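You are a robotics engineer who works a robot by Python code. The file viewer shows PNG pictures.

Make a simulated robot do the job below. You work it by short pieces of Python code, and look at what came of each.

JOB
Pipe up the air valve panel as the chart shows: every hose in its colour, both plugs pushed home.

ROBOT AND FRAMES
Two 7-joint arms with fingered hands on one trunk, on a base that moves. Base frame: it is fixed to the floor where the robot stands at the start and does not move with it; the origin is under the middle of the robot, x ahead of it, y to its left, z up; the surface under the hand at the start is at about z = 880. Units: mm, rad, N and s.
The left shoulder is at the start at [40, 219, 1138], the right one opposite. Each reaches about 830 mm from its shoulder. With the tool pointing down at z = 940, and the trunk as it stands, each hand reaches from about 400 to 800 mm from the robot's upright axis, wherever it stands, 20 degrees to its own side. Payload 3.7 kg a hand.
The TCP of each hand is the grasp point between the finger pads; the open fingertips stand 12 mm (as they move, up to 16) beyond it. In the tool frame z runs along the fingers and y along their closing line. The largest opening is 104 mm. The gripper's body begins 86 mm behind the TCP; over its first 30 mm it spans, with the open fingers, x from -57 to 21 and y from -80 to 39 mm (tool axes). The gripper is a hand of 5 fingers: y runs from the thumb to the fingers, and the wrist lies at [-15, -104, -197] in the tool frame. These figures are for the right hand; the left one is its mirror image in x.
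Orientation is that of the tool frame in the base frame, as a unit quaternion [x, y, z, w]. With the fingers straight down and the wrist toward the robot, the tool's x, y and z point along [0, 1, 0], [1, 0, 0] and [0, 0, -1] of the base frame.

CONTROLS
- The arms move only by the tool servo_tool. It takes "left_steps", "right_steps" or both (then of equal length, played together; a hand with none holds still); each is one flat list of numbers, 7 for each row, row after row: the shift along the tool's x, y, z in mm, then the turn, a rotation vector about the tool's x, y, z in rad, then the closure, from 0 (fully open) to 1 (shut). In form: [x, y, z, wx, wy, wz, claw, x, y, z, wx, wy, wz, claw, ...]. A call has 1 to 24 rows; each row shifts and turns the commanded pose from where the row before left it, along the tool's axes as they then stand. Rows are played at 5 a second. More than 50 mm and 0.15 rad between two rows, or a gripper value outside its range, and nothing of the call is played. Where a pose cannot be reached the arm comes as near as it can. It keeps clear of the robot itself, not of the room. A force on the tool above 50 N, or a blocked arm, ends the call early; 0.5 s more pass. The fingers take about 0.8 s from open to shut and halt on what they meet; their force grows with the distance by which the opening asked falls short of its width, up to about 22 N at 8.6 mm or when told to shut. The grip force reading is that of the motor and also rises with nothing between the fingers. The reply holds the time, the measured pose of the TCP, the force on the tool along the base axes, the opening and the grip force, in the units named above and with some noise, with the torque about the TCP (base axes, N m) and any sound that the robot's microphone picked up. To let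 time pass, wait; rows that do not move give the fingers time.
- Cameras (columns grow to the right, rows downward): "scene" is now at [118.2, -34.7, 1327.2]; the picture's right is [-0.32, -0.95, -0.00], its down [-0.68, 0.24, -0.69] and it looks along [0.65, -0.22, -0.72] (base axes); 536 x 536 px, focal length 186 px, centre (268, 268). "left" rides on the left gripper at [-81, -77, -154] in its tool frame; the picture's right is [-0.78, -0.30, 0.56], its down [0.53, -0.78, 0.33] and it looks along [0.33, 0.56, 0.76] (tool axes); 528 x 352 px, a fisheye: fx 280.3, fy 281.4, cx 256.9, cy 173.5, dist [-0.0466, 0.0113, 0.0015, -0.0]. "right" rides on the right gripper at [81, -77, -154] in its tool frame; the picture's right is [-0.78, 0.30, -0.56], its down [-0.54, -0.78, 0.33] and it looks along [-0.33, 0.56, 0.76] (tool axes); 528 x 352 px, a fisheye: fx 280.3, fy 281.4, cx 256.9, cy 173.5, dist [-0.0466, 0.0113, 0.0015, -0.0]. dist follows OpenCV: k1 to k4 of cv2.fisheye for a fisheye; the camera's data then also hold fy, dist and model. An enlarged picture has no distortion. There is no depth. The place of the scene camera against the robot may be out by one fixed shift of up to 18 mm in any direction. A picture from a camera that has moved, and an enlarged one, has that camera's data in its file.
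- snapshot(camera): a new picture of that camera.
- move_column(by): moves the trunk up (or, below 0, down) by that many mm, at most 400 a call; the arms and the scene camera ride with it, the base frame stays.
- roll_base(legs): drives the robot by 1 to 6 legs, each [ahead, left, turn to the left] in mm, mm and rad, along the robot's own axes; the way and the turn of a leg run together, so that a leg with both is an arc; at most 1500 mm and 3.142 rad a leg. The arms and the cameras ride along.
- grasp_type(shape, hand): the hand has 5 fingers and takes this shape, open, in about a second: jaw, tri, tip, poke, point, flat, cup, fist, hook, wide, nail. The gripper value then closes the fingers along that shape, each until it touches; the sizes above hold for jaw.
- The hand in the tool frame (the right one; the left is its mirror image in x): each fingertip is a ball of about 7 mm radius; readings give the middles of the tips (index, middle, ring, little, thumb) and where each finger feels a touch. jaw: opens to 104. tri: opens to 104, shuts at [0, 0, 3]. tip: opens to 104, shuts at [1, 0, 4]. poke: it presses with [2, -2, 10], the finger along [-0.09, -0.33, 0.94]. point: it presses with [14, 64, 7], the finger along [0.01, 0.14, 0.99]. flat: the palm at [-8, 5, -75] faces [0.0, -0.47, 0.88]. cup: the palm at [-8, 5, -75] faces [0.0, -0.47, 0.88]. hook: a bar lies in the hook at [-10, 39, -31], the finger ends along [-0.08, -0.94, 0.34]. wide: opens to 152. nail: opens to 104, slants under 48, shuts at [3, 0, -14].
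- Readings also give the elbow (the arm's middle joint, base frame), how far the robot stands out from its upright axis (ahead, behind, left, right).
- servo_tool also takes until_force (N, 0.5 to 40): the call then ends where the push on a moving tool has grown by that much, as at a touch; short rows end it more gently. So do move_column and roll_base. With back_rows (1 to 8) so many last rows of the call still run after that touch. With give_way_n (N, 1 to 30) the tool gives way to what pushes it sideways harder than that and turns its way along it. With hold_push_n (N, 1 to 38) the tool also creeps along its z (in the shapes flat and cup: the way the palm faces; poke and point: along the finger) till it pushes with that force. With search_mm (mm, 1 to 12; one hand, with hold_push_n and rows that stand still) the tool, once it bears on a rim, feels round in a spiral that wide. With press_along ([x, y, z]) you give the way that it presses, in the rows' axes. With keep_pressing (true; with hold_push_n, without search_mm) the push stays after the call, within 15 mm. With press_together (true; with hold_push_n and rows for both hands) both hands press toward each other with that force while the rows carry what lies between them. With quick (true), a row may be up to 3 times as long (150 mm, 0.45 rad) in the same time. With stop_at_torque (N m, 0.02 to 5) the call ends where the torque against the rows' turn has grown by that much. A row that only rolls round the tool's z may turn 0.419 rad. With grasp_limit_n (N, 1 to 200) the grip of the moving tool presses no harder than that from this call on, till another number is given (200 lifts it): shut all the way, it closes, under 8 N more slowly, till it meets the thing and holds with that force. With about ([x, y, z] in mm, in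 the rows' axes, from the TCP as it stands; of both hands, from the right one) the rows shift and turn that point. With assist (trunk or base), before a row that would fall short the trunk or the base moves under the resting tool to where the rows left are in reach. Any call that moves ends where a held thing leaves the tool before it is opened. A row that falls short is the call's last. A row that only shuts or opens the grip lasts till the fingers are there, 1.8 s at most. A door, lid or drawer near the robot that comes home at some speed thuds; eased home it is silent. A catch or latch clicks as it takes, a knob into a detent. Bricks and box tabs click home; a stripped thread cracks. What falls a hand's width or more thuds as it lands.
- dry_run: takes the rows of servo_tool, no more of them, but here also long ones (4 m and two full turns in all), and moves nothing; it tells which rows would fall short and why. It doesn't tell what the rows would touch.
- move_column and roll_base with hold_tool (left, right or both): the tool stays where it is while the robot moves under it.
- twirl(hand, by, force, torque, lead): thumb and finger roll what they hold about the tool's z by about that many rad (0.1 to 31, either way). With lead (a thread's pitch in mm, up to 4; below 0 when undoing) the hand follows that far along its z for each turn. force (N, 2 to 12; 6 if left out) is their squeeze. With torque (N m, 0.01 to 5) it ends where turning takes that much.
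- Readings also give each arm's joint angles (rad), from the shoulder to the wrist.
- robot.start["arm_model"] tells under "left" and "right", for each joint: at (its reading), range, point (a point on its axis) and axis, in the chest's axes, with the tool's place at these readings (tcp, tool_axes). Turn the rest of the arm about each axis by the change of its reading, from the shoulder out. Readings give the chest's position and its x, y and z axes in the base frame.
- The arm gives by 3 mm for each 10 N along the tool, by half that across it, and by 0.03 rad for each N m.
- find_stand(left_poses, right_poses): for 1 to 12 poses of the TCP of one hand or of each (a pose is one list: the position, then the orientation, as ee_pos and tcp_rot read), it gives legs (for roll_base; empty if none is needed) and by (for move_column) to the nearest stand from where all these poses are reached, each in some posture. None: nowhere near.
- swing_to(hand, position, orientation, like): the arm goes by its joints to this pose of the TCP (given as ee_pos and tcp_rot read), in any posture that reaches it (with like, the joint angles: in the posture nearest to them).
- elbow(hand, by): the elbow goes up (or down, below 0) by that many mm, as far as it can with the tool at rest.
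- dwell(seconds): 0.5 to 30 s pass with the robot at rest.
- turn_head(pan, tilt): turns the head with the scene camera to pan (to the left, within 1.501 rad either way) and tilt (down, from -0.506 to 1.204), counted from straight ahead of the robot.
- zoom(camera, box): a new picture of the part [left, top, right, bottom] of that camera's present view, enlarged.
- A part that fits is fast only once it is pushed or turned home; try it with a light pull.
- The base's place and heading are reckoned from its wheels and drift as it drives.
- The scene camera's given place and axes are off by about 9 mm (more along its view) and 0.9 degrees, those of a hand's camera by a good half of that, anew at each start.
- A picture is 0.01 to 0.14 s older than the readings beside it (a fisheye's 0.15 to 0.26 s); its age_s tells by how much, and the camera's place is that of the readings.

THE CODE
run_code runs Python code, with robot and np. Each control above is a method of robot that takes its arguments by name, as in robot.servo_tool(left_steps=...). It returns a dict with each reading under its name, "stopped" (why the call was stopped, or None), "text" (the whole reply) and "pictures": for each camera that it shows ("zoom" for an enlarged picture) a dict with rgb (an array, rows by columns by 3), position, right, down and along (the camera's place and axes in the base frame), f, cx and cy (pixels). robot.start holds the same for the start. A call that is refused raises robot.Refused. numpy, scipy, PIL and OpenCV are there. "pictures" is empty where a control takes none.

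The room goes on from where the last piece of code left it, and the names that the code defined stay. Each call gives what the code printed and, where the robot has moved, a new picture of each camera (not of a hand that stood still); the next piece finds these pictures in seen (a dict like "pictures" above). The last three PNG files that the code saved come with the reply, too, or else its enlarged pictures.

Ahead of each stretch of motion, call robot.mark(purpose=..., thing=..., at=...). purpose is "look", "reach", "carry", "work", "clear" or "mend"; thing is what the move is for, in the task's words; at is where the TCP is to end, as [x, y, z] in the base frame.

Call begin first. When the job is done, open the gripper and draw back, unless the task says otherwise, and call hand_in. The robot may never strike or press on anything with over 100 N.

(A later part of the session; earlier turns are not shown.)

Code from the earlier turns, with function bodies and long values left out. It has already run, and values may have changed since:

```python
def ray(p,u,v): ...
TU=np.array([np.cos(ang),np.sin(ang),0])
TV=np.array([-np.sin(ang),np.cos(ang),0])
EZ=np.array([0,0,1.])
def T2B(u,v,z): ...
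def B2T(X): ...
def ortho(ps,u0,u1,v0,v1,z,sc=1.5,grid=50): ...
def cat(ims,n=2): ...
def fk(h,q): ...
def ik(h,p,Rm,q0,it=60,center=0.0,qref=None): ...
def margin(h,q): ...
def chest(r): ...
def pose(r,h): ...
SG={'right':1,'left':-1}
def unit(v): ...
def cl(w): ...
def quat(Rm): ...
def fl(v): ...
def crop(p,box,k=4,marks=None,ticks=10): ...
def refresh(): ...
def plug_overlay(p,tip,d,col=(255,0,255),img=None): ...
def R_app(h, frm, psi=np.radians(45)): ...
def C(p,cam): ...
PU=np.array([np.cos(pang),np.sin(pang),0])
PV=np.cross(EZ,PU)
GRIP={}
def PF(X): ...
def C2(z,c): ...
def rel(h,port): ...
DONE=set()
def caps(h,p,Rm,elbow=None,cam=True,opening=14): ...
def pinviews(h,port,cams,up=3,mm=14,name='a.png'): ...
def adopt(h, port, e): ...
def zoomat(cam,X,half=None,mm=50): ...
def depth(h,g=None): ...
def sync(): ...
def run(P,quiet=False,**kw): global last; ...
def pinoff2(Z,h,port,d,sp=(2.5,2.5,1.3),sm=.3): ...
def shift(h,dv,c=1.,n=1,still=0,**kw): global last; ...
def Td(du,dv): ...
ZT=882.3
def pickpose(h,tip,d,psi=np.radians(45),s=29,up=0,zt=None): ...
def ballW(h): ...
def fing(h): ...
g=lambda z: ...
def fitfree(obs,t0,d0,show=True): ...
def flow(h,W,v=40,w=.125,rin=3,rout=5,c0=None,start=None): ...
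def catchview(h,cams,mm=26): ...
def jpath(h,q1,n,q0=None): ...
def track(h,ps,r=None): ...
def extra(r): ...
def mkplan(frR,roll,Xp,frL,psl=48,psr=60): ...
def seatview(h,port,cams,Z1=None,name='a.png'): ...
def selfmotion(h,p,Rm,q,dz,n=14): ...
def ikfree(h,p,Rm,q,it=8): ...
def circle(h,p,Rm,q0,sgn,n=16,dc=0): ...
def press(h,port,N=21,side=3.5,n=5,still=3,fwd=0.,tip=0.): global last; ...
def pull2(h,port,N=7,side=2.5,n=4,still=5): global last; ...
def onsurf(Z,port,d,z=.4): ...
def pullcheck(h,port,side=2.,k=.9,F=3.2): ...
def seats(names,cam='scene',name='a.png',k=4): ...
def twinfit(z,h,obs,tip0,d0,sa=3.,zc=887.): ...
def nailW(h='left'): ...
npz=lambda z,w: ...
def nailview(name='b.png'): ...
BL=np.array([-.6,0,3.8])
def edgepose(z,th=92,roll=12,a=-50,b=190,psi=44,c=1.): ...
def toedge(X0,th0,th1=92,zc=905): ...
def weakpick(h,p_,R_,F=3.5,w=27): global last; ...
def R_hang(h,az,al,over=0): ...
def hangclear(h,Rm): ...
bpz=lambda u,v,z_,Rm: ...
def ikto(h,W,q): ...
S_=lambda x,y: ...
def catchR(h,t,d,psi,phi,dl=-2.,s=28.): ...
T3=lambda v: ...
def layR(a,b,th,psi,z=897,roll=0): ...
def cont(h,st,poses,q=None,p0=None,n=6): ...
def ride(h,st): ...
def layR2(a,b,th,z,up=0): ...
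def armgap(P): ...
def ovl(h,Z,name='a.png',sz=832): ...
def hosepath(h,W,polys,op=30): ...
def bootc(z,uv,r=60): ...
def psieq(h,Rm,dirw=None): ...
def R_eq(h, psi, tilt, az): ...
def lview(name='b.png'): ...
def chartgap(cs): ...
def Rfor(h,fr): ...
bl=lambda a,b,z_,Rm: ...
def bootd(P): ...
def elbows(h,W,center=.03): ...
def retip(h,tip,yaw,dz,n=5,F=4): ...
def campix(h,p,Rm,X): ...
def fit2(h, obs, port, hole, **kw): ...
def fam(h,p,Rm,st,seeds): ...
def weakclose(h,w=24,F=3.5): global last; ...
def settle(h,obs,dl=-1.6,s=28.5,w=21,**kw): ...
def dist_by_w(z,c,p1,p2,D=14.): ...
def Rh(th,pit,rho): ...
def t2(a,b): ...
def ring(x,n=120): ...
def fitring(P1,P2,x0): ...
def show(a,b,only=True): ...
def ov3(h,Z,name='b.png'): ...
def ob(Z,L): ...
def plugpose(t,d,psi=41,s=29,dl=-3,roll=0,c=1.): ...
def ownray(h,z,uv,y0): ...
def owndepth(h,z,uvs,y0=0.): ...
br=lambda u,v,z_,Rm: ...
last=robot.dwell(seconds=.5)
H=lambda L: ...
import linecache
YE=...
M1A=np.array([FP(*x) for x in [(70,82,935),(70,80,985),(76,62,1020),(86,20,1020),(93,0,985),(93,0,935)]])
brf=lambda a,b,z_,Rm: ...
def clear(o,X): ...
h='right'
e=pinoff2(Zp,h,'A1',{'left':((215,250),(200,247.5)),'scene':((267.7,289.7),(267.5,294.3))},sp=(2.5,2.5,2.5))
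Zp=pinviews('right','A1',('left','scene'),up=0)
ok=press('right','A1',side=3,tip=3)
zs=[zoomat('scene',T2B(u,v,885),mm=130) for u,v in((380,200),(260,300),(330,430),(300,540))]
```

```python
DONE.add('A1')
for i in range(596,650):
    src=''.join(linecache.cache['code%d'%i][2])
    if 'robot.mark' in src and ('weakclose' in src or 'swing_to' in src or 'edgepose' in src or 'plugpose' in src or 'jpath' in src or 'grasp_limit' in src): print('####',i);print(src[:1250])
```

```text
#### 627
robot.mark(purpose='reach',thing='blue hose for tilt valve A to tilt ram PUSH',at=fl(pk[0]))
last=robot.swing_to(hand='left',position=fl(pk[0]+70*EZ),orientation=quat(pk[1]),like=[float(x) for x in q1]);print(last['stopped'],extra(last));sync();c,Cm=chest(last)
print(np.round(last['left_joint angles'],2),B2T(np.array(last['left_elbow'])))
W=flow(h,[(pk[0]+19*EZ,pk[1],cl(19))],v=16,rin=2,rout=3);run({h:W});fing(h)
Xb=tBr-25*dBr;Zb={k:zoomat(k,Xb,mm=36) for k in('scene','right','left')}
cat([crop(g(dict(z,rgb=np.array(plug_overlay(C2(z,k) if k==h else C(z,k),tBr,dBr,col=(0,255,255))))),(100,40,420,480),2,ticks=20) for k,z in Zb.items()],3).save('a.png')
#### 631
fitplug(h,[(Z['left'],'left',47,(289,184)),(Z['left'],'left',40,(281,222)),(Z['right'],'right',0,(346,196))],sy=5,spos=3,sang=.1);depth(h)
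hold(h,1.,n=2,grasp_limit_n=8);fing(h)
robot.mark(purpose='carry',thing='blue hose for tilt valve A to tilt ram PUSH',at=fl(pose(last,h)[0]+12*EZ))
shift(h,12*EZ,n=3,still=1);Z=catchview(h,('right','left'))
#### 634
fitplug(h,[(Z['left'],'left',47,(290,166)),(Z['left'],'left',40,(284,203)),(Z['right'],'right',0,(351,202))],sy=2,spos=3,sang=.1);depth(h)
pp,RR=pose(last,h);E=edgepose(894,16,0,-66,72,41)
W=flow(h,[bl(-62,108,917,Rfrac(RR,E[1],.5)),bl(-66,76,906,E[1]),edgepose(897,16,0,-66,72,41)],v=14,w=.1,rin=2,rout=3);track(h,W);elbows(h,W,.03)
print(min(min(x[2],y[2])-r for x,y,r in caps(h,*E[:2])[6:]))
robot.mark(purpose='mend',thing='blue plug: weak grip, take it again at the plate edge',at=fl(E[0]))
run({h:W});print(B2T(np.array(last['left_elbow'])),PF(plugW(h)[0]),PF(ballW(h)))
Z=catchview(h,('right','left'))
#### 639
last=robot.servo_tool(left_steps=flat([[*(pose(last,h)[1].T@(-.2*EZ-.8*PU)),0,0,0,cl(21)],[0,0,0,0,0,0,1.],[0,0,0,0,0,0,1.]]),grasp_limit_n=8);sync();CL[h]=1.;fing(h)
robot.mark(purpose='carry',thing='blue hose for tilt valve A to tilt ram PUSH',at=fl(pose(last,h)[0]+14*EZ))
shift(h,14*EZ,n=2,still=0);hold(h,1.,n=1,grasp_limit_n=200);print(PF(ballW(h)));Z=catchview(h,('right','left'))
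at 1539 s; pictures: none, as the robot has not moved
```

```python
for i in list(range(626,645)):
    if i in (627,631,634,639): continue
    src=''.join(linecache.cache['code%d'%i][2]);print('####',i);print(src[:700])
Xb=T2B(410,260,889);Zb={k:zoomat(k,Xb,mm=40) for k in('scene','right','left')}
cat([crop(g(Zb[k]),(100,40,420,480),2,ticks=20) for k in Zb],3).save('a.png')
```

```text
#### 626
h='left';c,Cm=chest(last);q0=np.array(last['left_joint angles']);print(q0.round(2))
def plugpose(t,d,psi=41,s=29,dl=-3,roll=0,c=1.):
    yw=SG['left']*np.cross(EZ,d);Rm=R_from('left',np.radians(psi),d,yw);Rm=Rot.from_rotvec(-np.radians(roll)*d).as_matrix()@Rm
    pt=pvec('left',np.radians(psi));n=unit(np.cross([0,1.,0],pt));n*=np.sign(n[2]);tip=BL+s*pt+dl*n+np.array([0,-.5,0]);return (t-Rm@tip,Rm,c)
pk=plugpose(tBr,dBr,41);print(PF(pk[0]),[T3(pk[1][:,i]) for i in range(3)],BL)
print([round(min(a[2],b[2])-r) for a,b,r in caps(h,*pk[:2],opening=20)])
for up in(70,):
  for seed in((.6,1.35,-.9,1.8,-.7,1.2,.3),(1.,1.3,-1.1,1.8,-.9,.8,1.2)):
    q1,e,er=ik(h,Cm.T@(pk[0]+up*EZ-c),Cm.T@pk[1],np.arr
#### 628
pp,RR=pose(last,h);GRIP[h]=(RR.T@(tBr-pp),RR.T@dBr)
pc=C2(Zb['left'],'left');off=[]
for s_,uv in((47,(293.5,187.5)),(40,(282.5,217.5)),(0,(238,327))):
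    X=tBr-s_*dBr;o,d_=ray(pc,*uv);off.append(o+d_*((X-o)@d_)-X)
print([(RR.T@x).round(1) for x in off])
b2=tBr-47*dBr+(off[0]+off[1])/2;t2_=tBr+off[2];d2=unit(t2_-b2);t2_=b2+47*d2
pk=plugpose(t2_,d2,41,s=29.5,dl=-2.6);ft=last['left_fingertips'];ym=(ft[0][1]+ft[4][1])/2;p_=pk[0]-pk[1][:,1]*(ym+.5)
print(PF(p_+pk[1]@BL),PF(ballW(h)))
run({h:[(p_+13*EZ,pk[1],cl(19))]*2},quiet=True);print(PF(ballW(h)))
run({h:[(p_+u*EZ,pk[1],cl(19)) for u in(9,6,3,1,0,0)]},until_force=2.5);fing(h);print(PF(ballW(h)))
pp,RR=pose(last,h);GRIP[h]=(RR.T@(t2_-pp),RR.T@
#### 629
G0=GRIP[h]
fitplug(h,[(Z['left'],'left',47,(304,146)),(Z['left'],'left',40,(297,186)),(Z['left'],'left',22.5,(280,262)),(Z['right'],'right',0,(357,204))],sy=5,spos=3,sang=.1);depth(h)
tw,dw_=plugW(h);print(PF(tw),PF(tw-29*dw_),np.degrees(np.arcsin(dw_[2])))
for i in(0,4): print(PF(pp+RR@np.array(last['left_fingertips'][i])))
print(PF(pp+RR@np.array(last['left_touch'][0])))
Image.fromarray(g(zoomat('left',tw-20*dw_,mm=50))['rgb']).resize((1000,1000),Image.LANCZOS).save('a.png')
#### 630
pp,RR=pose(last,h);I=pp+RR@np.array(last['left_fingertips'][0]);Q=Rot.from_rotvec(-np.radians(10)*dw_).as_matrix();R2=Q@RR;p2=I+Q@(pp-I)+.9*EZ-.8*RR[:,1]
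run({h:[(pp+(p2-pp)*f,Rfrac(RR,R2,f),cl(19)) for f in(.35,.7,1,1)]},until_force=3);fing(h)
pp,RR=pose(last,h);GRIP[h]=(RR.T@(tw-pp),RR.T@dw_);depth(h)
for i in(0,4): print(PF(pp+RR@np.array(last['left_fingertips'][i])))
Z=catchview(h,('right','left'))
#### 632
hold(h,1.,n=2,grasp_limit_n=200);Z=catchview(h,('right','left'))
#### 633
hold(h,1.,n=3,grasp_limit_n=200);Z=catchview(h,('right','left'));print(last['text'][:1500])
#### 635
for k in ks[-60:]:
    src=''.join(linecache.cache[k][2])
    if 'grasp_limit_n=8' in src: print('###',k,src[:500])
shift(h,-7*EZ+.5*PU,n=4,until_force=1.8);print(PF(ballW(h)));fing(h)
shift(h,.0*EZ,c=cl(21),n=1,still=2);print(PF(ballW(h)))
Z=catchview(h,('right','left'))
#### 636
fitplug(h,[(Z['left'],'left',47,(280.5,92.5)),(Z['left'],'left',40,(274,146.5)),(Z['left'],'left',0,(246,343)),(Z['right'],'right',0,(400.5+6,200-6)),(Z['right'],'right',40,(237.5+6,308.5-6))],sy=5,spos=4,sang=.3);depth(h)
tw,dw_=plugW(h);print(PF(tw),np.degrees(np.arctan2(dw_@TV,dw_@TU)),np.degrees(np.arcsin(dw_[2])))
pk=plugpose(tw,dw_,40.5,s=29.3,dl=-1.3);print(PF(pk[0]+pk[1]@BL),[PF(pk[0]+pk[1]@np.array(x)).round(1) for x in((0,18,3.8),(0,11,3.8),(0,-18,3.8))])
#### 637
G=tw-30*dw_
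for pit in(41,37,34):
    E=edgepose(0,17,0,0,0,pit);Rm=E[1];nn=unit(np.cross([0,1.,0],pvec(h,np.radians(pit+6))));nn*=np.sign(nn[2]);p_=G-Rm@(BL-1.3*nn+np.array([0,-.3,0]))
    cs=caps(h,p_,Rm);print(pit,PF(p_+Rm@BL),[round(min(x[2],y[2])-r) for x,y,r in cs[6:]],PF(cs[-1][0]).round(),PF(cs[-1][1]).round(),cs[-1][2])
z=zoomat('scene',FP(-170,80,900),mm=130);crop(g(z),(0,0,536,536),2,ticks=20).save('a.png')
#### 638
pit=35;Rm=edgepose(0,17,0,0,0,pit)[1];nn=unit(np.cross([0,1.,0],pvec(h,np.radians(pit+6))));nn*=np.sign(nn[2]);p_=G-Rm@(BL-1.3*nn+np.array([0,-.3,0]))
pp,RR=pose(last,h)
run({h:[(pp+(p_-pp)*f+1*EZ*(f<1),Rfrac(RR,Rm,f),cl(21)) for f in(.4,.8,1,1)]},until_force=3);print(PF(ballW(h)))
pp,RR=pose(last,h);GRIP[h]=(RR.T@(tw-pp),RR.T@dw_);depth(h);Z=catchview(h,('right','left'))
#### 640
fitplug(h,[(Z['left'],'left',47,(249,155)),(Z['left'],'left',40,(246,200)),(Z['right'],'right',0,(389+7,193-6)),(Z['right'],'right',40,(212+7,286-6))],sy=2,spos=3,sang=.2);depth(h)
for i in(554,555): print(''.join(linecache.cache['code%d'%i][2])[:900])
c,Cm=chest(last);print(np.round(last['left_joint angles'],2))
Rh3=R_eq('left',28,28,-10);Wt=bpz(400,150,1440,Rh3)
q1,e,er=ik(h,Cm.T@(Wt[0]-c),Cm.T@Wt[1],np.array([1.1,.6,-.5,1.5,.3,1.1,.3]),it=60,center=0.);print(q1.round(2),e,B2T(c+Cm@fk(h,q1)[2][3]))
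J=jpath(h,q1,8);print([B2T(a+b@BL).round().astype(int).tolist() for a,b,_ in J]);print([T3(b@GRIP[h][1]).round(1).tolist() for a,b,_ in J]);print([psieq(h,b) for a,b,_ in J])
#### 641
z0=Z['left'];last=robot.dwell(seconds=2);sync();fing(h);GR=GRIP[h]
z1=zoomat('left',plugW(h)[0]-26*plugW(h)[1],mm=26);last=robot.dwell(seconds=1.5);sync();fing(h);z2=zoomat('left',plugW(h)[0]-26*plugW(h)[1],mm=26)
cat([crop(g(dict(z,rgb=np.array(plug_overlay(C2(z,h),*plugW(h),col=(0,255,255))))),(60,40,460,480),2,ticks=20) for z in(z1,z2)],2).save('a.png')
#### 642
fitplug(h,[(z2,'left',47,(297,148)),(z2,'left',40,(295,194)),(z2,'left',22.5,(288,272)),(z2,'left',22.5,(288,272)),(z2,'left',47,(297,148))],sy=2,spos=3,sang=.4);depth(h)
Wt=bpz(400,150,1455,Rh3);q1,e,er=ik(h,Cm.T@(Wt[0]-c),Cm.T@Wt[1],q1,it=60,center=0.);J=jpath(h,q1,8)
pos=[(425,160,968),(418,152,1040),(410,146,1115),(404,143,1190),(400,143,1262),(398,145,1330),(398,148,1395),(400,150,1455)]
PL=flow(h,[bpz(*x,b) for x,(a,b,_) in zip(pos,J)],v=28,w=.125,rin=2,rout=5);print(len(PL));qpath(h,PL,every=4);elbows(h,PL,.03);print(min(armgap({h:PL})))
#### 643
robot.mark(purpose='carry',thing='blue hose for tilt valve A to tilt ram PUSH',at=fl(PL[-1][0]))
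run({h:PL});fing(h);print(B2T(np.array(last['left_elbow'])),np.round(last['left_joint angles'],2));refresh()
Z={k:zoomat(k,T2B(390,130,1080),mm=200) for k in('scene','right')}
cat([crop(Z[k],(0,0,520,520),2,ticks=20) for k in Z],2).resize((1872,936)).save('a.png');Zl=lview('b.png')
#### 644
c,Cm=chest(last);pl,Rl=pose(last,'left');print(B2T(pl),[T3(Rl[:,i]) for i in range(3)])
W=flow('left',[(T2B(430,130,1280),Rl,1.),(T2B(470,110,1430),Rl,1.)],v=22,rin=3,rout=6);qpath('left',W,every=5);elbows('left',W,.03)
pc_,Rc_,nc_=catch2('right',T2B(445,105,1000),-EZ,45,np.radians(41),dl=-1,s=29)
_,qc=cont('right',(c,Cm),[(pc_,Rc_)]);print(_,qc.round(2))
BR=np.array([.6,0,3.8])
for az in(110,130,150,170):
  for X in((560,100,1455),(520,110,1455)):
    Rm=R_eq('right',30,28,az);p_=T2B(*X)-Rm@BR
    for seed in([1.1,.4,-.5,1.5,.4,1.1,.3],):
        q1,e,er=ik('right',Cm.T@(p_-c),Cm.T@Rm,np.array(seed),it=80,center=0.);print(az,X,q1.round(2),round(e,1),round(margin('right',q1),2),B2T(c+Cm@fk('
at 1539 s; pictures: a.png
```

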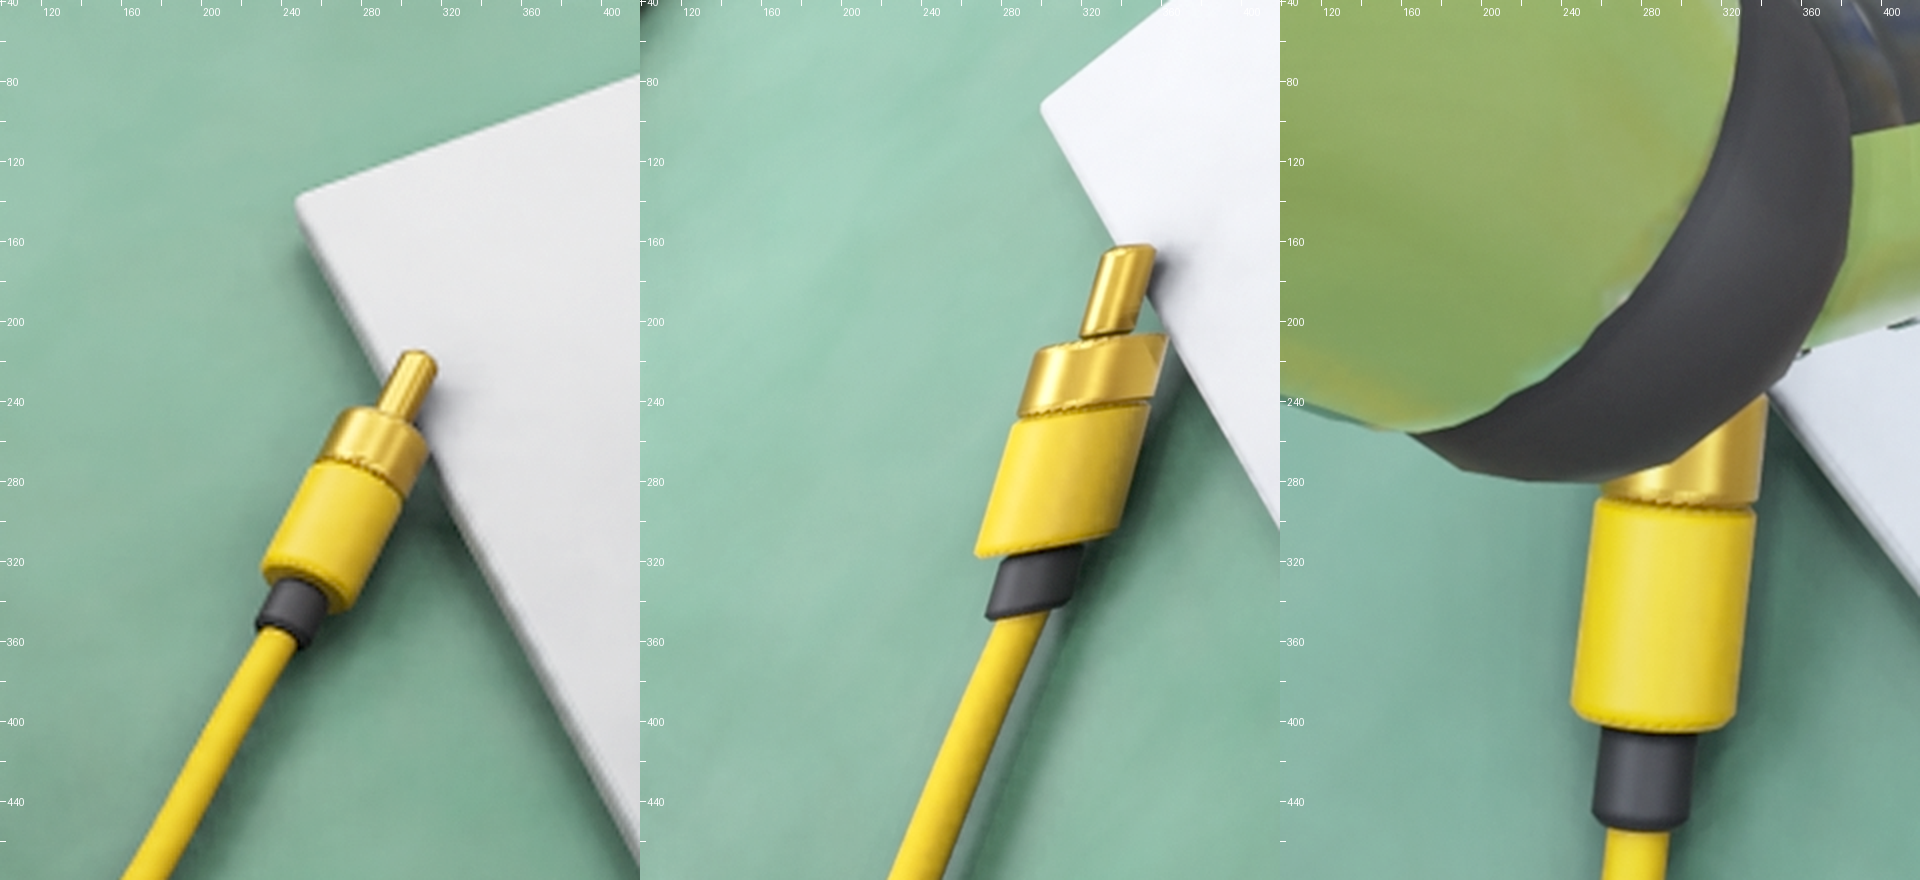

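```python
tY,dY=fitfree([(Zb['scene'],'scene',0,(308,221),.4),(Zb['scene'],'scene',47,(242,353),.4),(Zb['right'],'right',0,(344,164),.6),(Zb['right'],'right',47,(294,344),.6),(Zb['left'],'left',47,(281,450),.6),(Zb['left'],'left',22.5,(298,285),.6)],T2B(424,283,890),Td(.53,.85))
print(B2T(tY),np.degrees(np.arctan2(dY@TV,dY@TU)),np.degrees(np.arcsin(dY[2])),[PF(tY-s_*dY).round(1) for s_ in(14,30,36,40)])
# plate edge from the same pictures
for k,uvs in(('scene',[(248,139),(420,465)]),('right',[(300,92),(420,300)]),('left',[(344,235),(420,337)])):
    o_=[]
    for uv in uvs:
        o,d_=ray(C(Zb[k],k),*uv);o_.append(PF(o+d_*(888.5-o[2])/d_[2]).round(1))
    print(k,o_)
h='left';c,Cm=chest(last);print(np.round(last['left_joint angles'],2),SG,ZT)
for s_ in(30,35):
    pk=pickpose(h,tY,dY,np.radians(44),s=s_,zt=881.5)
    print(s_,PF(pk[0]+pk[1]@BL).round(1),[PF(pk[0]+pk[1]@np.array(x)).round(1) for x in((0,17,3.8),(0,-17,3.8))])
for up in(70,0):
    q1,e,er=ik(h,Cm.T@(pk[0]+up*EZ-c),Cm.T@pk[1],np.array((.6,1.35,-.9,1.8,-.7,1.2,.3)),it=80,center=0.);print(q1.round(2),round(e,1),round(margin(h,q1),2),B2T(c+Cm@fk(h,q1)[2][3]).round())
```

```text
tip [-51.8 173.4 893.6] dir [0.7 0.7 0.1] res [-0.8 -0.9 -0.   2.3  1.1 -1.2 -2.   1.1  1.8 -1.5  0.  -0.7]
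[421.7 271.6 893.6] 55.57597075138865 7.490627359521778 [array([-61.3, 163.3, 891.8]), array([-72.1, 151.6, 889.7]), array([-76.1, 147.3, 888.9]), array([-78.8, 144.4, 888.4])]
scene [array([-54.7, 218.7, 888.5]), array([-55.1,  81. , 888.5])]
right [array([-56. , 219.2, 888.5]), array([-55.4, 117.9, 888.5])]
left [array([-56.3, 158.1, 888.5]), array([-56.7, 136.7, 888.5])]
[ 1.   1.  -0.9  1.9  1.1 -1.1  1.3] {'right': 1, 'left': -1} 882.3
30 [-72.2 151.5 889.3] [array([-59.5, 140.2, 889.7]), array([-84.4, 163.3, 889.7])]
35 [-75.6 147.8 889.3] [array([-62.9, 136.5, 889.7]), array([-87.8, 159.7, 889.7])]
[ 1.   1.3 -1.1  2.  -1.5  0.6  1.7] 0.0 0.55 [ -27.   71. 1123.]
[ 0.9  1.2 -1.2  1.9 -1.4  0.4  1.6] 0.0 0.63 [ -20.   72. 1107.]
at 1539 s; pictures: none, as the robot has not moved
```

```python
h='right';Rwait=R_app(h,50,np.radians(41))
robot.mark(purpose='clear',thing='blue plug in A1',at=fl(T2B(600,10,1070)))
shift(h,-2.2*EZ,c=cl(21),n=1,still=1);pp,RR=pose(last,h);n_=unit(RR[:,2]*[1,1,0])
W=flow(h,[(pp+7*EZ-14*n_,RR,cl(21)),(pp+32*EZ-52*n_,RR,cl(25)),(T2B(600,10,1070),Rwait,cl(32))],v=26,rin=2,rout=4);track(h,W);hosepath(h,W,[YE,M1A],op=22)
run({h:W});seats(['A1','B1','P1','PUSH2'],name='c.png')
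h='left';c,Cm=chest(last)
tY[2]=892.;dY=unit(np.array([dY[0],dY[1],0])+.1*EZ)
pk=pickpose(h,tY,dY,np.radians(44),s=34,zt=881.5);E=edgepose(894,17,0,-70,85,41)
for seed in((.6,1.35,-.9,1.8,-.7,1.2,.3),(1.,1.3,-1.1,2.,-1.5,.6,1.7)):
    q1,e,er=ik(h,Cm.T@(pk[0]+70*EZ-c),Cm.T@pk[1],np.array(seed),it=80,center=0.);print(q1.round(2),round(e,1),round(margin(h,q1),2),B2T(c+Cm@fk(h,q1)[2][3]).round())
J=jpath(h,q1,8);print([PF(a).round().astype(int).tolist() for a,b,_ in J]);print([round(min(min(x[2],y[2])-r for x,y,r in caps(h,a,b,opening=30))) for a,b,_ in J])
print(cont(h,(c,Cm),[pk[:2],E[:2]],q=q1,p0=(pk[0]+70*EZ,pk[1])))
```

```text
track right end [ 0.88  0.7  -0.64  2.33  0.96 -1.42  1.46] min margin 0.18 maxerr 0.0 elbow over table z 9999
[[  6  12  26  41  55  69  85 102 116 125 128]
 [ 13  25  44  59  72  84  92 101 109 114 115]
 [911 913 917 923 932 944 958 970 978 984 987]]
   right err [ 0.9  0.8 -0.4] rot 0.008
[ 1.   1.3 -1.1  1.9 -1.5  0.6  1.7] 0.0 0.57 [ -25.   69. 1123.]
[ 1.   1.3 -1.1  1.9 -1.5  0.6  1.7] 0.0 0.57 [ -25.   69. 1125.]
[[-12, 209, 1038], [-6, 230, 1078], [0, 224, 1110], [4, 199, 1122], [4, 167, 1108], [-7, 141, 1070], [-33, 133, 1016], [-77, 147, 962]]
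[1021, 1056, 1084, 1094, 1074, 1039, 999, 952]
([0.58, 0.68], array([ 0.8,  1.1, -1. ,  1.7, -0.9,  1.1,  0.7]))
at 1542 s; pictures: scene, right, c.png
```

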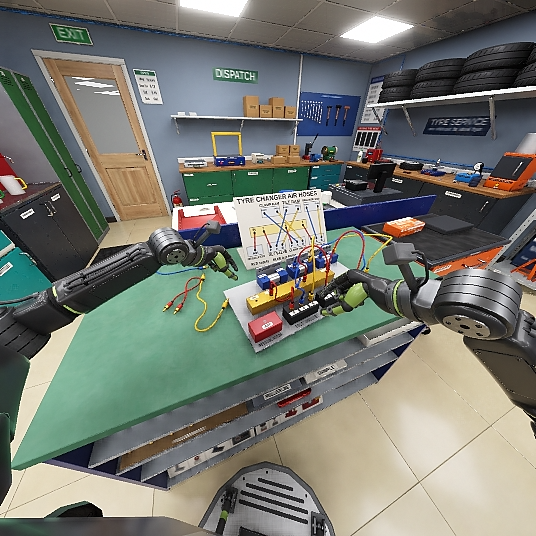

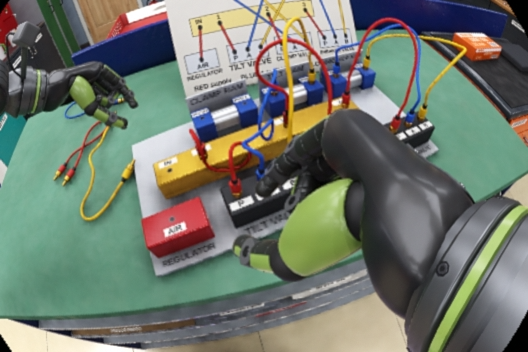

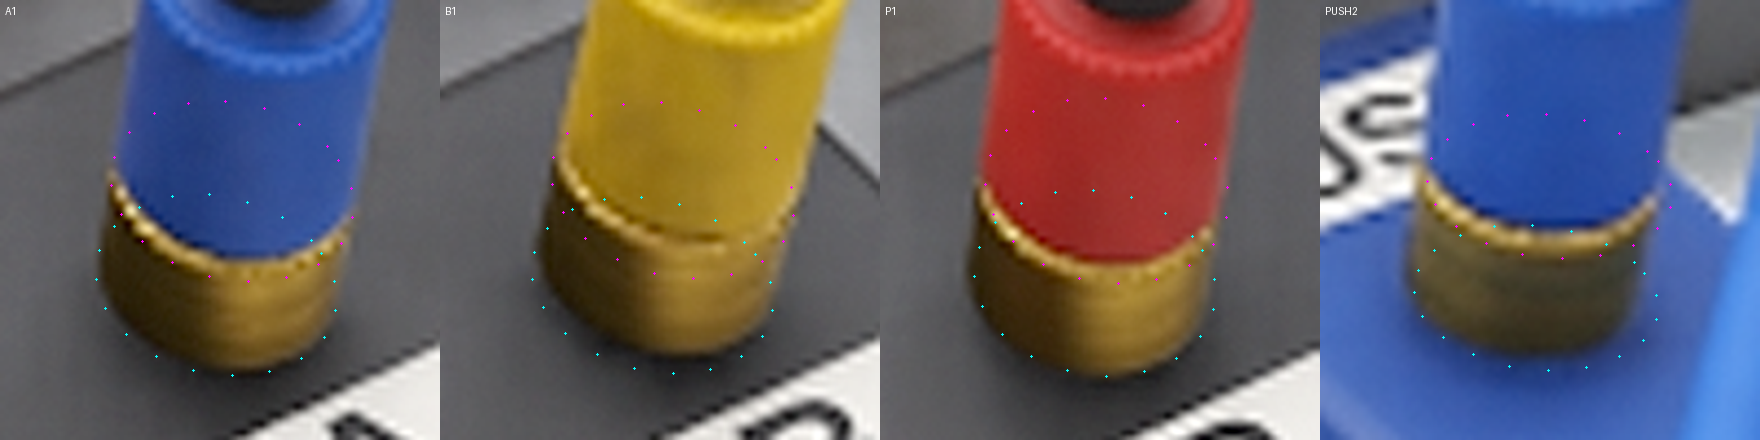

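```python
seats(['A1','B1','P1','P2','M2','M3','P3','A3'],cam='right',name='a.png')
seats(['P2','M2','M1','M3','P3','A3','B3','PUSH3'],cam='scene',name='b.png')
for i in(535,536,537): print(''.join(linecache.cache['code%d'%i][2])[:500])
```

```text
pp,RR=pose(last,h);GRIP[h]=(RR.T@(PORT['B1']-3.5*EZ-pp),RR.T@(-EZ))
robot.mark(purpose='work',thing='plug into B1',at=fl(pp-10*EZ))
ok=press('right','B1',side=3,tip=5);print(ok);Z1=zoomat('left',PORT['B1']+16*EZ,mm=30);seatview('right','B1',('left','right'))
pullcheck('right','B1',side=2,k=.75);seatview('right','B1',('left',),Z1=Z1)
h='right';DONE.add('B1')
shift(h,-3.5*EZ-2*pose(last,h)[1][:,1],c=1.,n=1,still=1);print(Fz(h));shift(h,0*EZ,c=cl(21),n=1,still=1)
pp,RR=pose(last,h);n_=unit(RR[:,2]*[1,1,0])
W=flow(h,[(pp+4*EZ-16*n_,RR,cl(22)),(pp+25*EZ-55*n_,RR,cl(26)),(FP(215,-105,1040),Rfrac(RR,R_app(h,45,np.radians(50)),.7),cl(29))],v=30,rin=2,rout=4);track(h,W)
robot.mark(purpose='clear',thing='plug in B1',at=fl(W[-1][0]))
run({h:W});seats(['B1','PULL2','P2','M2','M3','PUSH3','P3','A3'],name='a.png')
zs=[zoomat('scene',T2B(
at 1542 s; pictures: a.png, b.png
```

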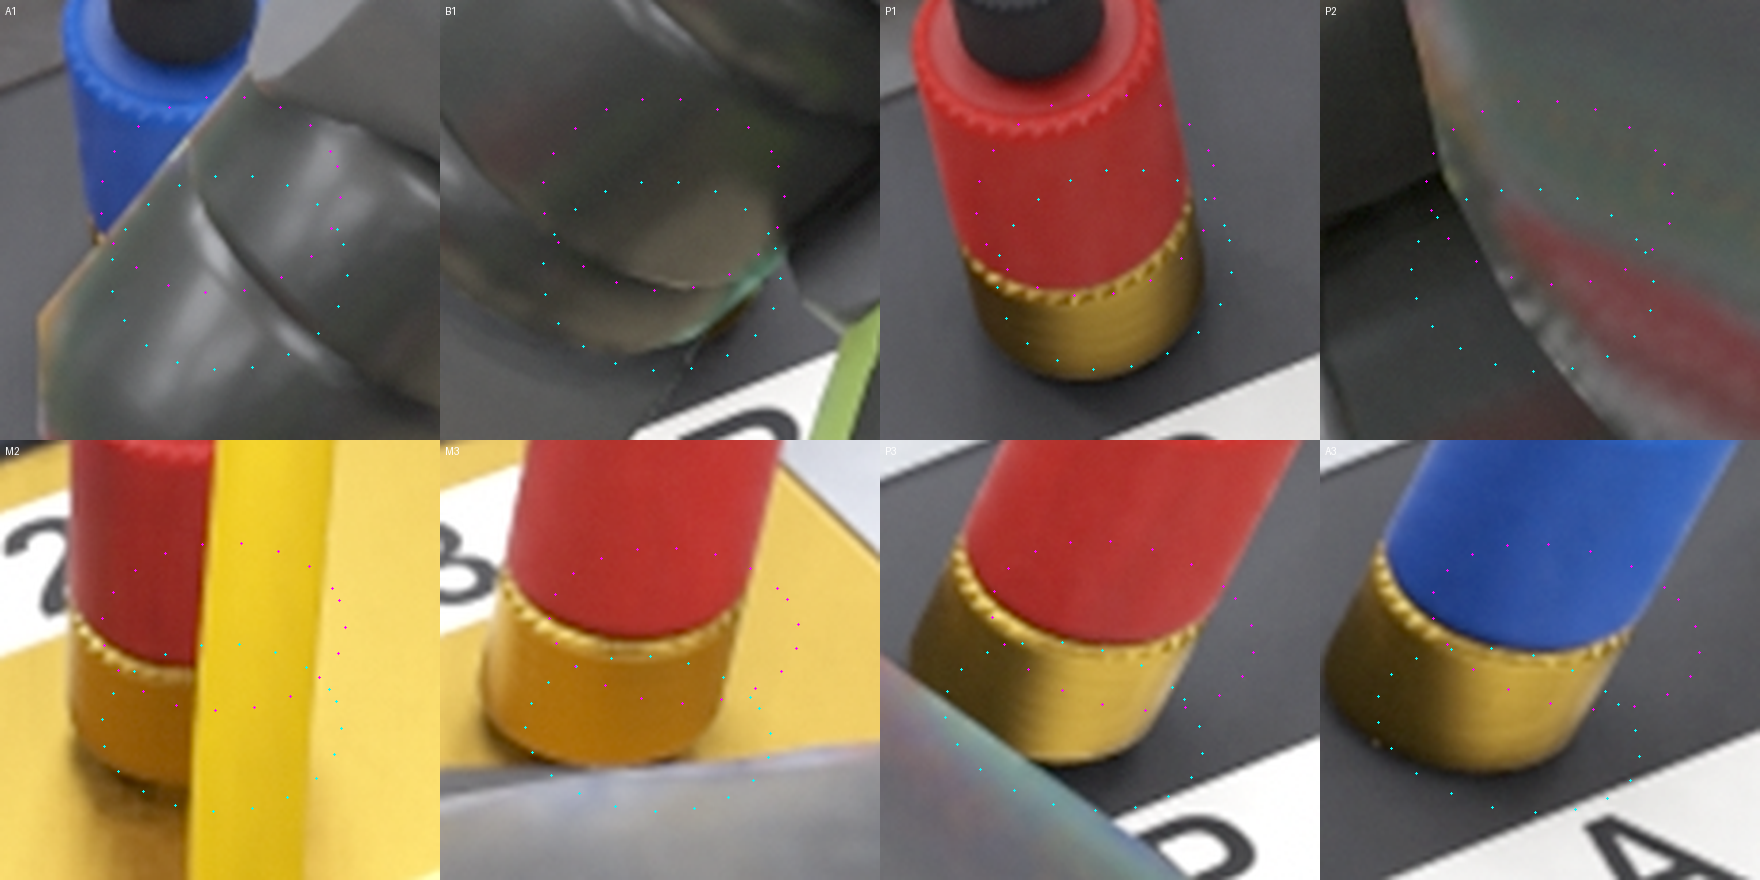

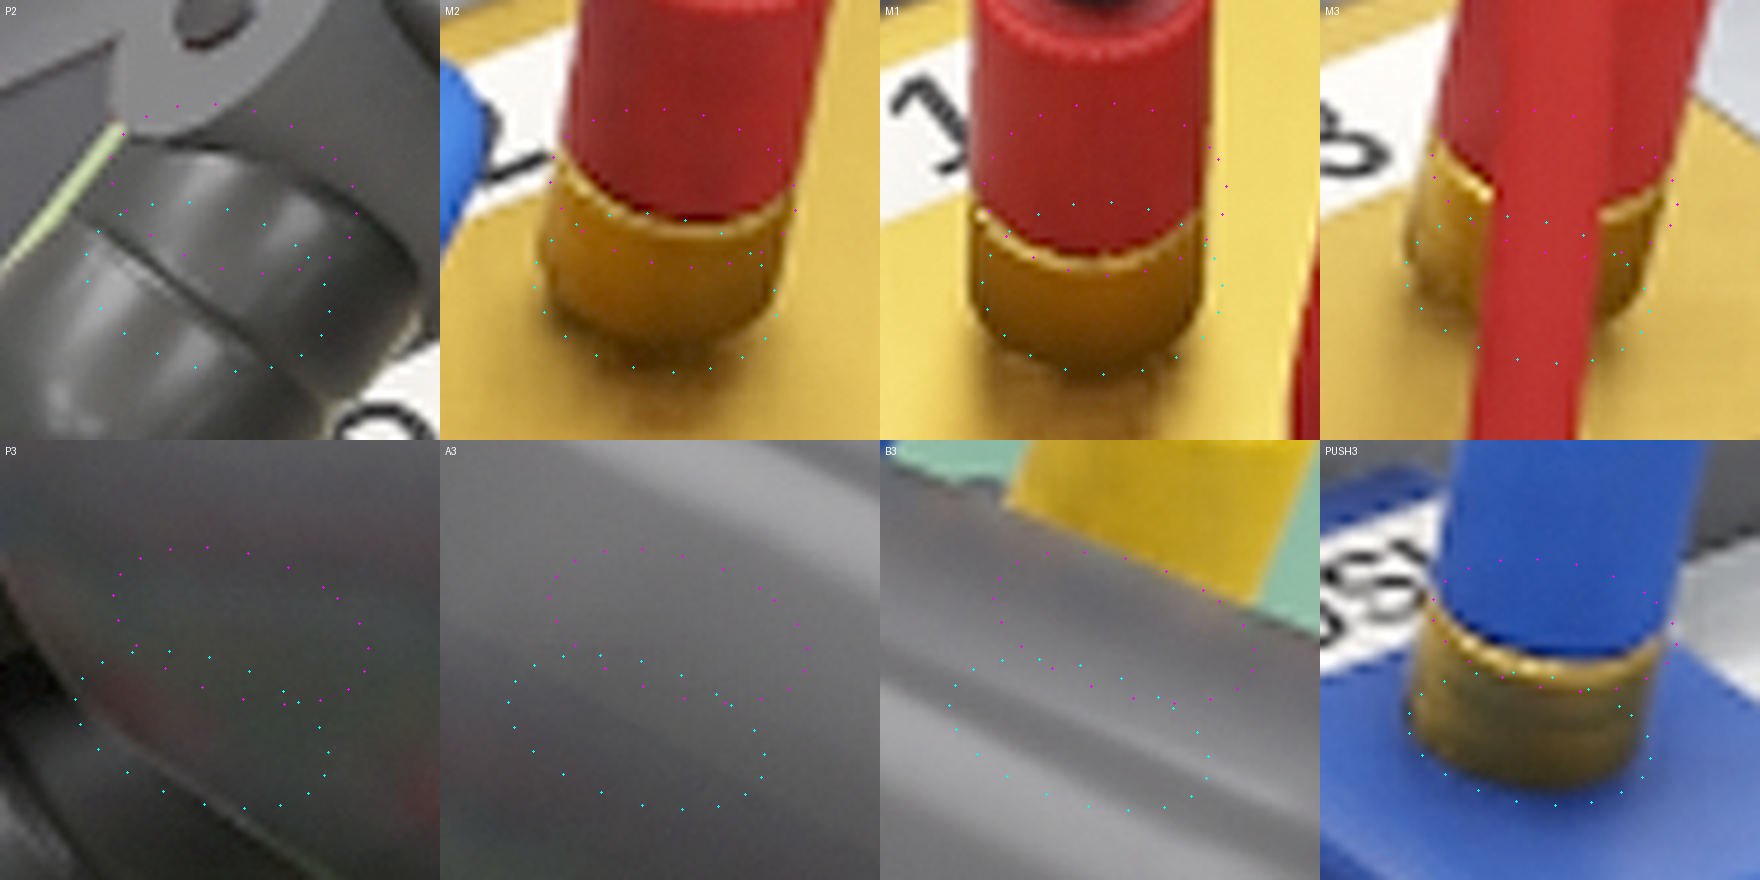

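```python
h='left';q1,e,er=ik(h,Cm.T@(pk[0]+45*EZ-c),Cm.T@pk[1],q1,it=80,center=0.)
robot.mark(purpose='reach',thing='yellow hose for clamp valve B to clamp ram PULL',at=fl(pk[0]))
last=robot.swing_to(hand='left',position=fl(pk[0]+45*EZ),orientation=quat(pk[1]),like=[float(x) for x in q1]);print(last['stopped'],extra(last));sync();c,Cm=chest(last)
print(np.round(last['left_joint angles'],2),B2T(np.array(last['left_elbow'])))
W=flow(h,[(pk[0]+17*EZ,pk[1],cl(20))],v=14,rin=1,rout=3);run({h:W});fing(h)
Xb=tY-25*dY;Zb={k:zoomat(k,Xb,mm=36) for k in('scene','right','left')}
cat([crop(g(dict(z,rgb=np.array(plug_overlay(C2(z,k) if k==h else C(z,k),tY,dY,col=(0,255,255))))),(100,40,420,480),2,ticks=20) for k,z in Zb.items()],3).save('a.png')
```

```text
None []
[ 0.9  1.2 -1.1  1.9 -1.5  0.5  1.7] [ -26.2   65.3 1119.1]
   left err [-1.4  0.   0.6] rot 0.002
  left tips [0.1, 17.5, 3.3]  [0.4, -17.6, 2.5] touch None w 21.7 ff 0.1 F [-0.4, 0.2, -1.6]
at 1548 s; pictures: scene, left, a.png
```

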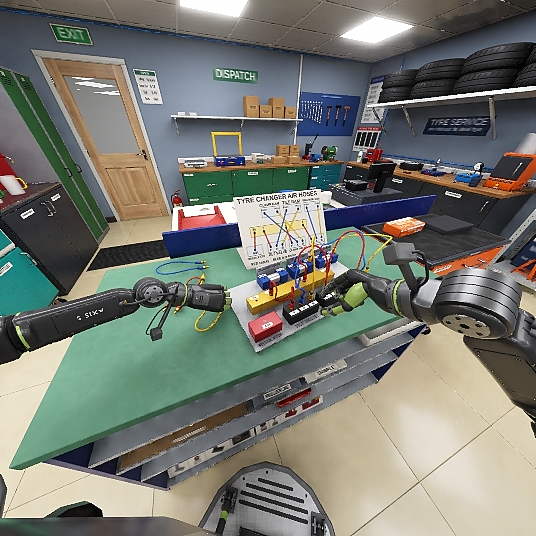

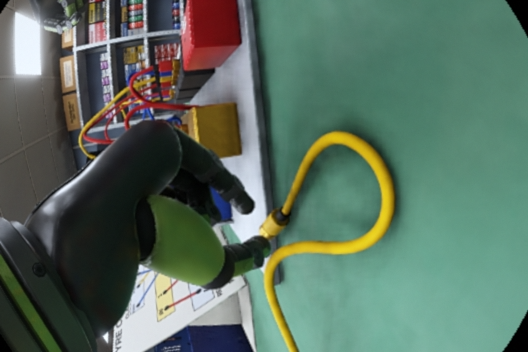

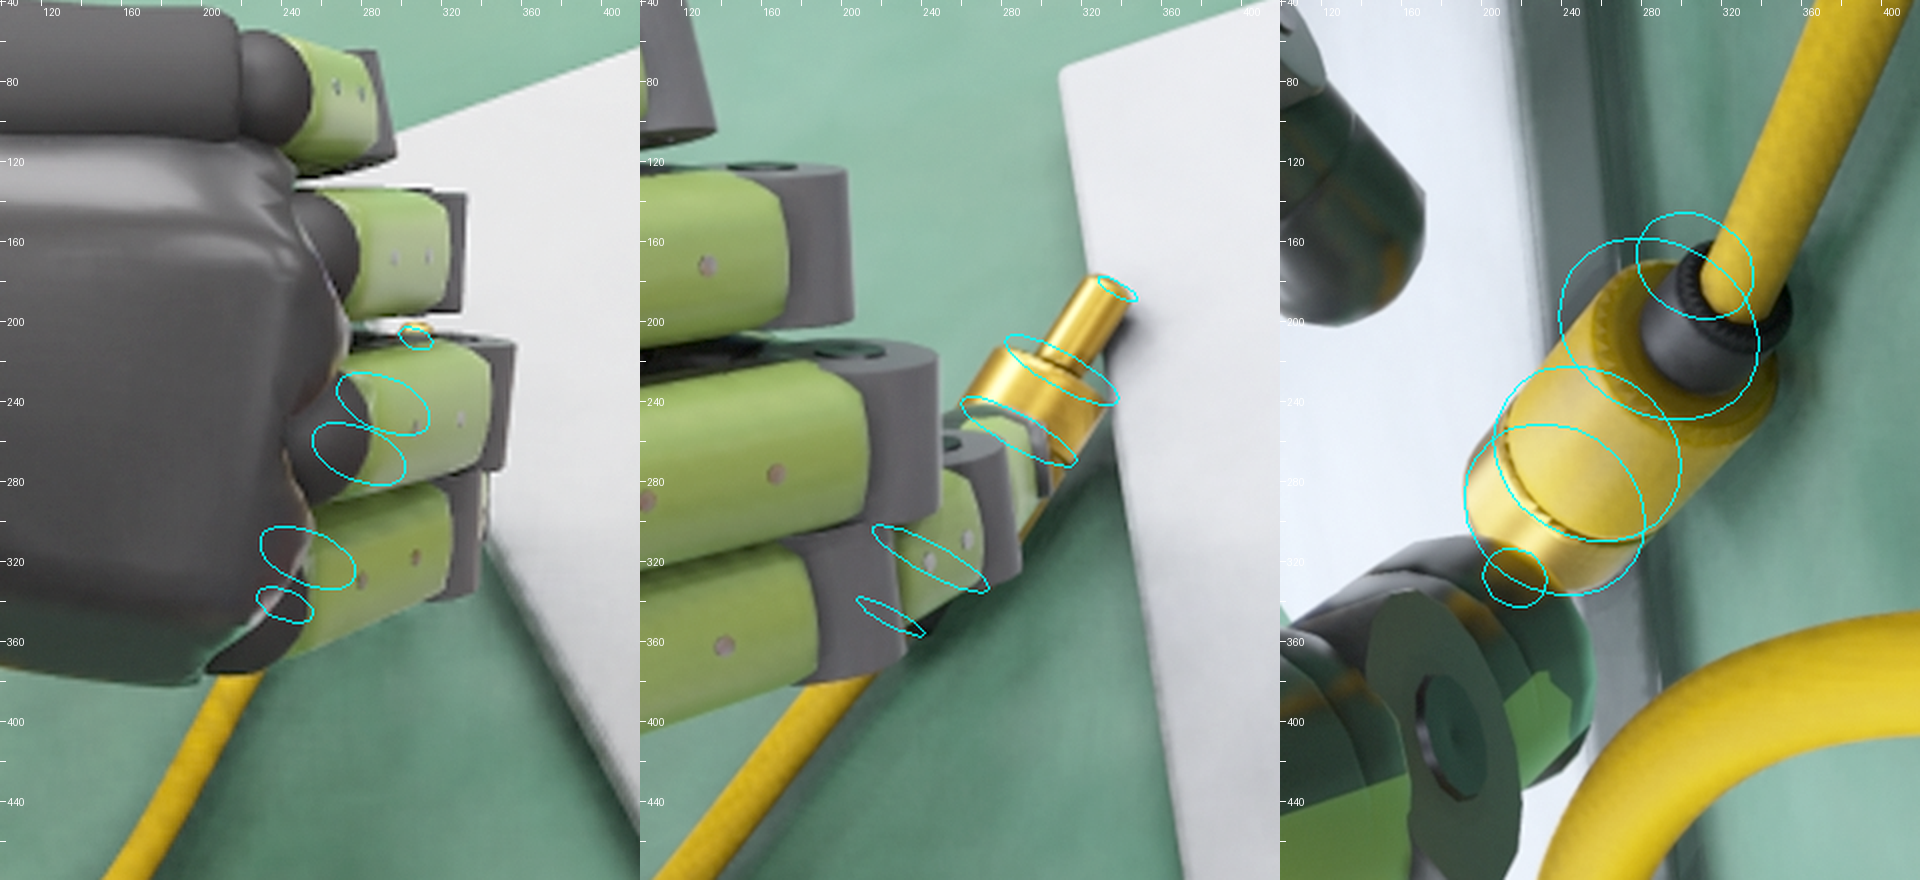

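```python
pp,RR=pose(last,h);pc=C2(Zb['left'],'left');off=[]
for s_,uv in((47,(326.5,185)),(40,(303,216)),(22.5,(254,265))):
    X=tY-s_*dY;o,d_=ray(pc,*uv);off.append(o+d_*((X-o)@d_)-X)
print([(RR.T@x).round(1) for x in off],[T3(x).round(1) for x in off])
b2=tY-47*dY+off[0];m2=tY-22.5*dY+off[2];d2=unit(m2-b2);t2_=b2+47*d2;print(PF(t2_),np.degrees(np.arctan2(d2@TV,d2@TU)),np.degrees(np.arcsin(d2[2])),PF(t2_-33*d2))
pk=pickpose(h,t2_,d2,np.radians(44),s=33.5,zt=881.5);p_=pk[0]-1.2*pk[1][:,1]
print([PF(p_+pk[1]@np.array(x)).round(1) for x in((0,17,3.8),(0,-17,3.8))])
run({h:[(p_+u*EZ,pk[1],cl(20)) for u in(11,7,4,2,0,-1)]},until_force=2.5);fing(h);print(PF(ballW(h)))
pp,RR=pose(last,h);GRIP[h]=(RR.T@(t2_-pp),RR.T@d2);depth(h);Z=catchview(h,('right','left'))
```

```text
[array([-1.2, -2.2,  1.5]), array([-0.1, -2.3,  1.1]), array([ 0.6, -0.4, -0.1])] [array([-1.7,  1.4, -1.9]), array([-1.5,  1.9, -0.9]), array([-0.1,  0.5,  0.5])]
[-51.3 172.2 894.5] 51.348618952021184 11.169057666078816 [-75.  150.2 888.1]
[array([-64.8, 138.1, 889.7]), array([-87.9, 163. , 889.7])]
   left err [ 0.7  0.4 -0.7] rot 0.004
  left tips [0.1, 17.5, 3.3]  [0.4, -17.6, 2.5] touch [None, None, None, None, [-3.7, -21.1, 11.4]] w 21.8 ff 0.1 F [0.2, -0.7, -0.1]
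[-76.  150.7 887.5]
   left depth offset -0.5 (+ is outward), grip 33.5 from tip, y 1.1
  left tips [0.1, 17.5, 3.3]  [0.4, -17.6, 2.5] touch [None, None, None, None, [-3.7, -21.1, 11.4]] w 21.8 ff 0.1 F [0.2, -0.7, -0.1]
at 1549 s; pictures: scene, left, a.png
```

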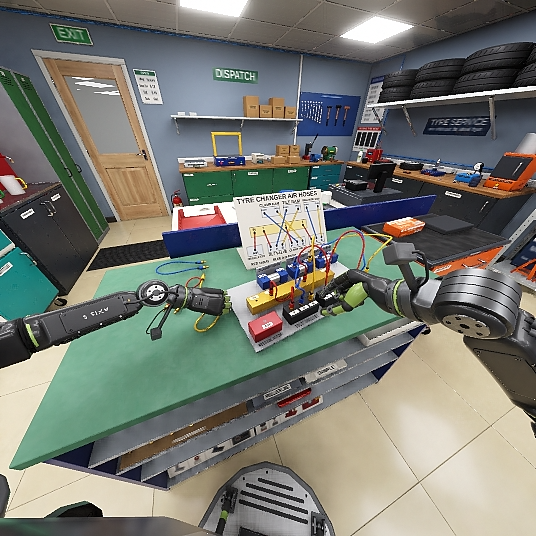

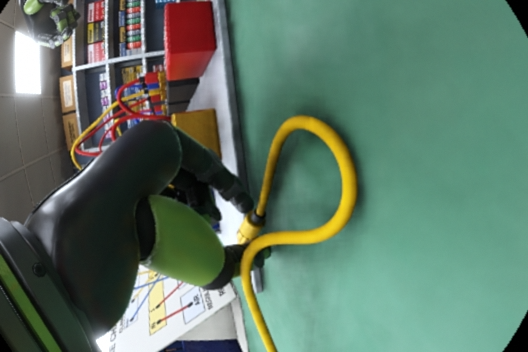

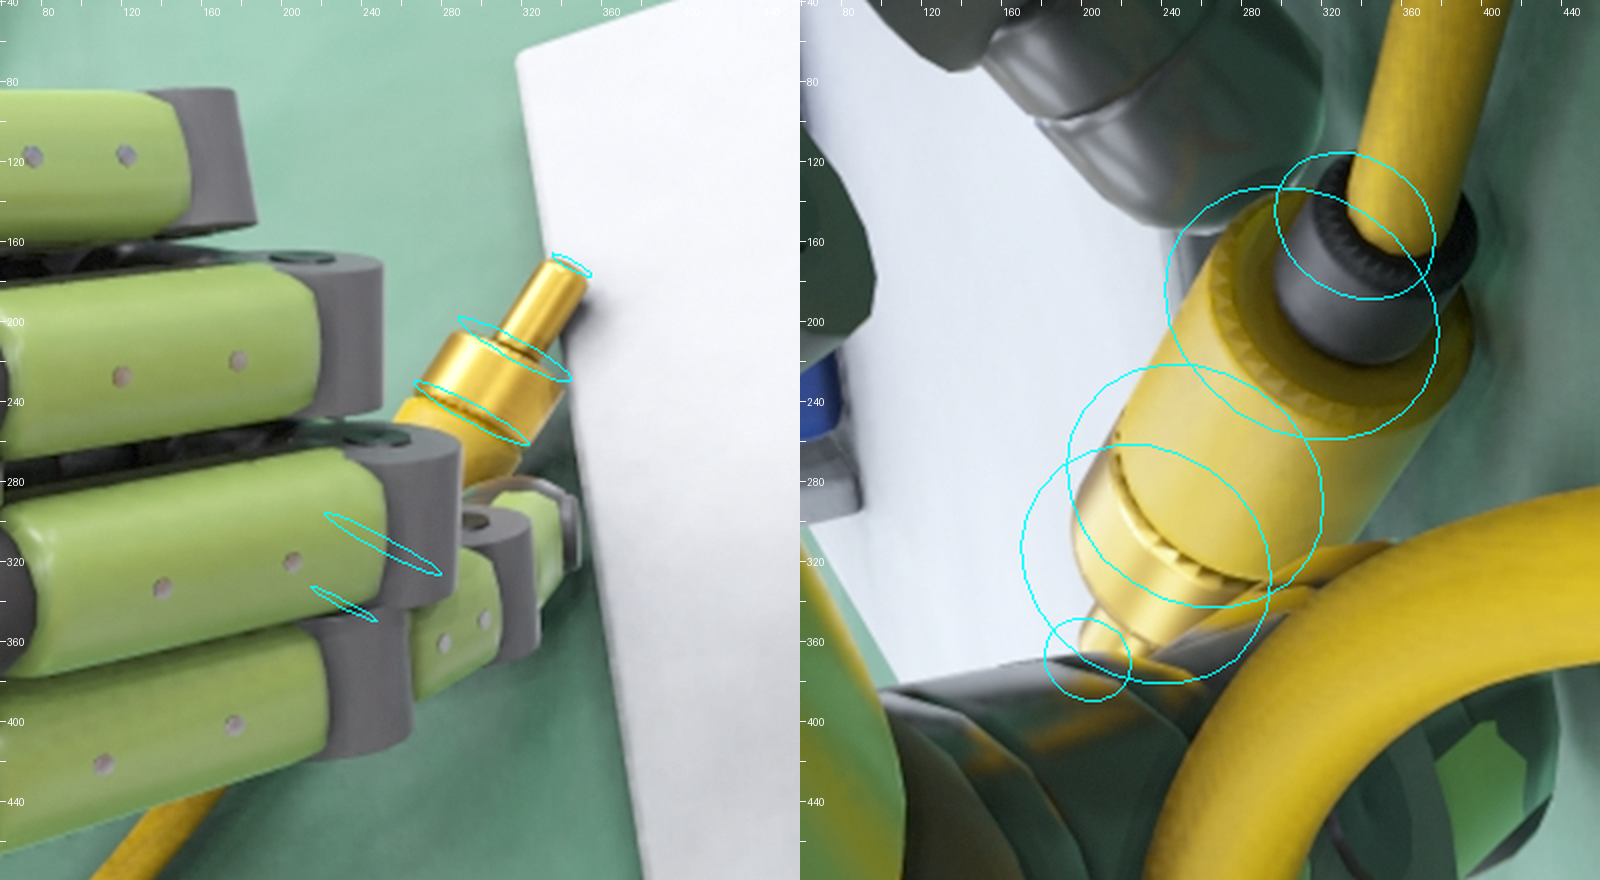

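```python
weakclose(h,w=20);Z=catchview(h,('right','left'))
```

```text
[] [401.1 245.2 886.2] 2.85 [[-3.5, 17.7, 13.7], None, None, None, [-2.8, -21.8, 13.7]]
[] [402.8 245.6 887.5]
  left tips [0.1, 12.2, 5.7]  [-0.5, -11.4, 3.0] touch [[-2.0, 11.1, 10.3], None, None, None, [0.6, -5.5, 4.3]] w 5.1 ff 3.4 F [0.7, -2.1, 5.3]
  left tips [0.1, 12.2, 5.7]  [-0.5, -11.4, 3.0] touch [[-2.0, 11.1, 10.3], None, None, None, [0.6, -5.5, 4.3]] w 5.1 ff 3.4 F [0.7, -2.1, 5.3]
at 1551 s; pictures: scene, left, a.png
```

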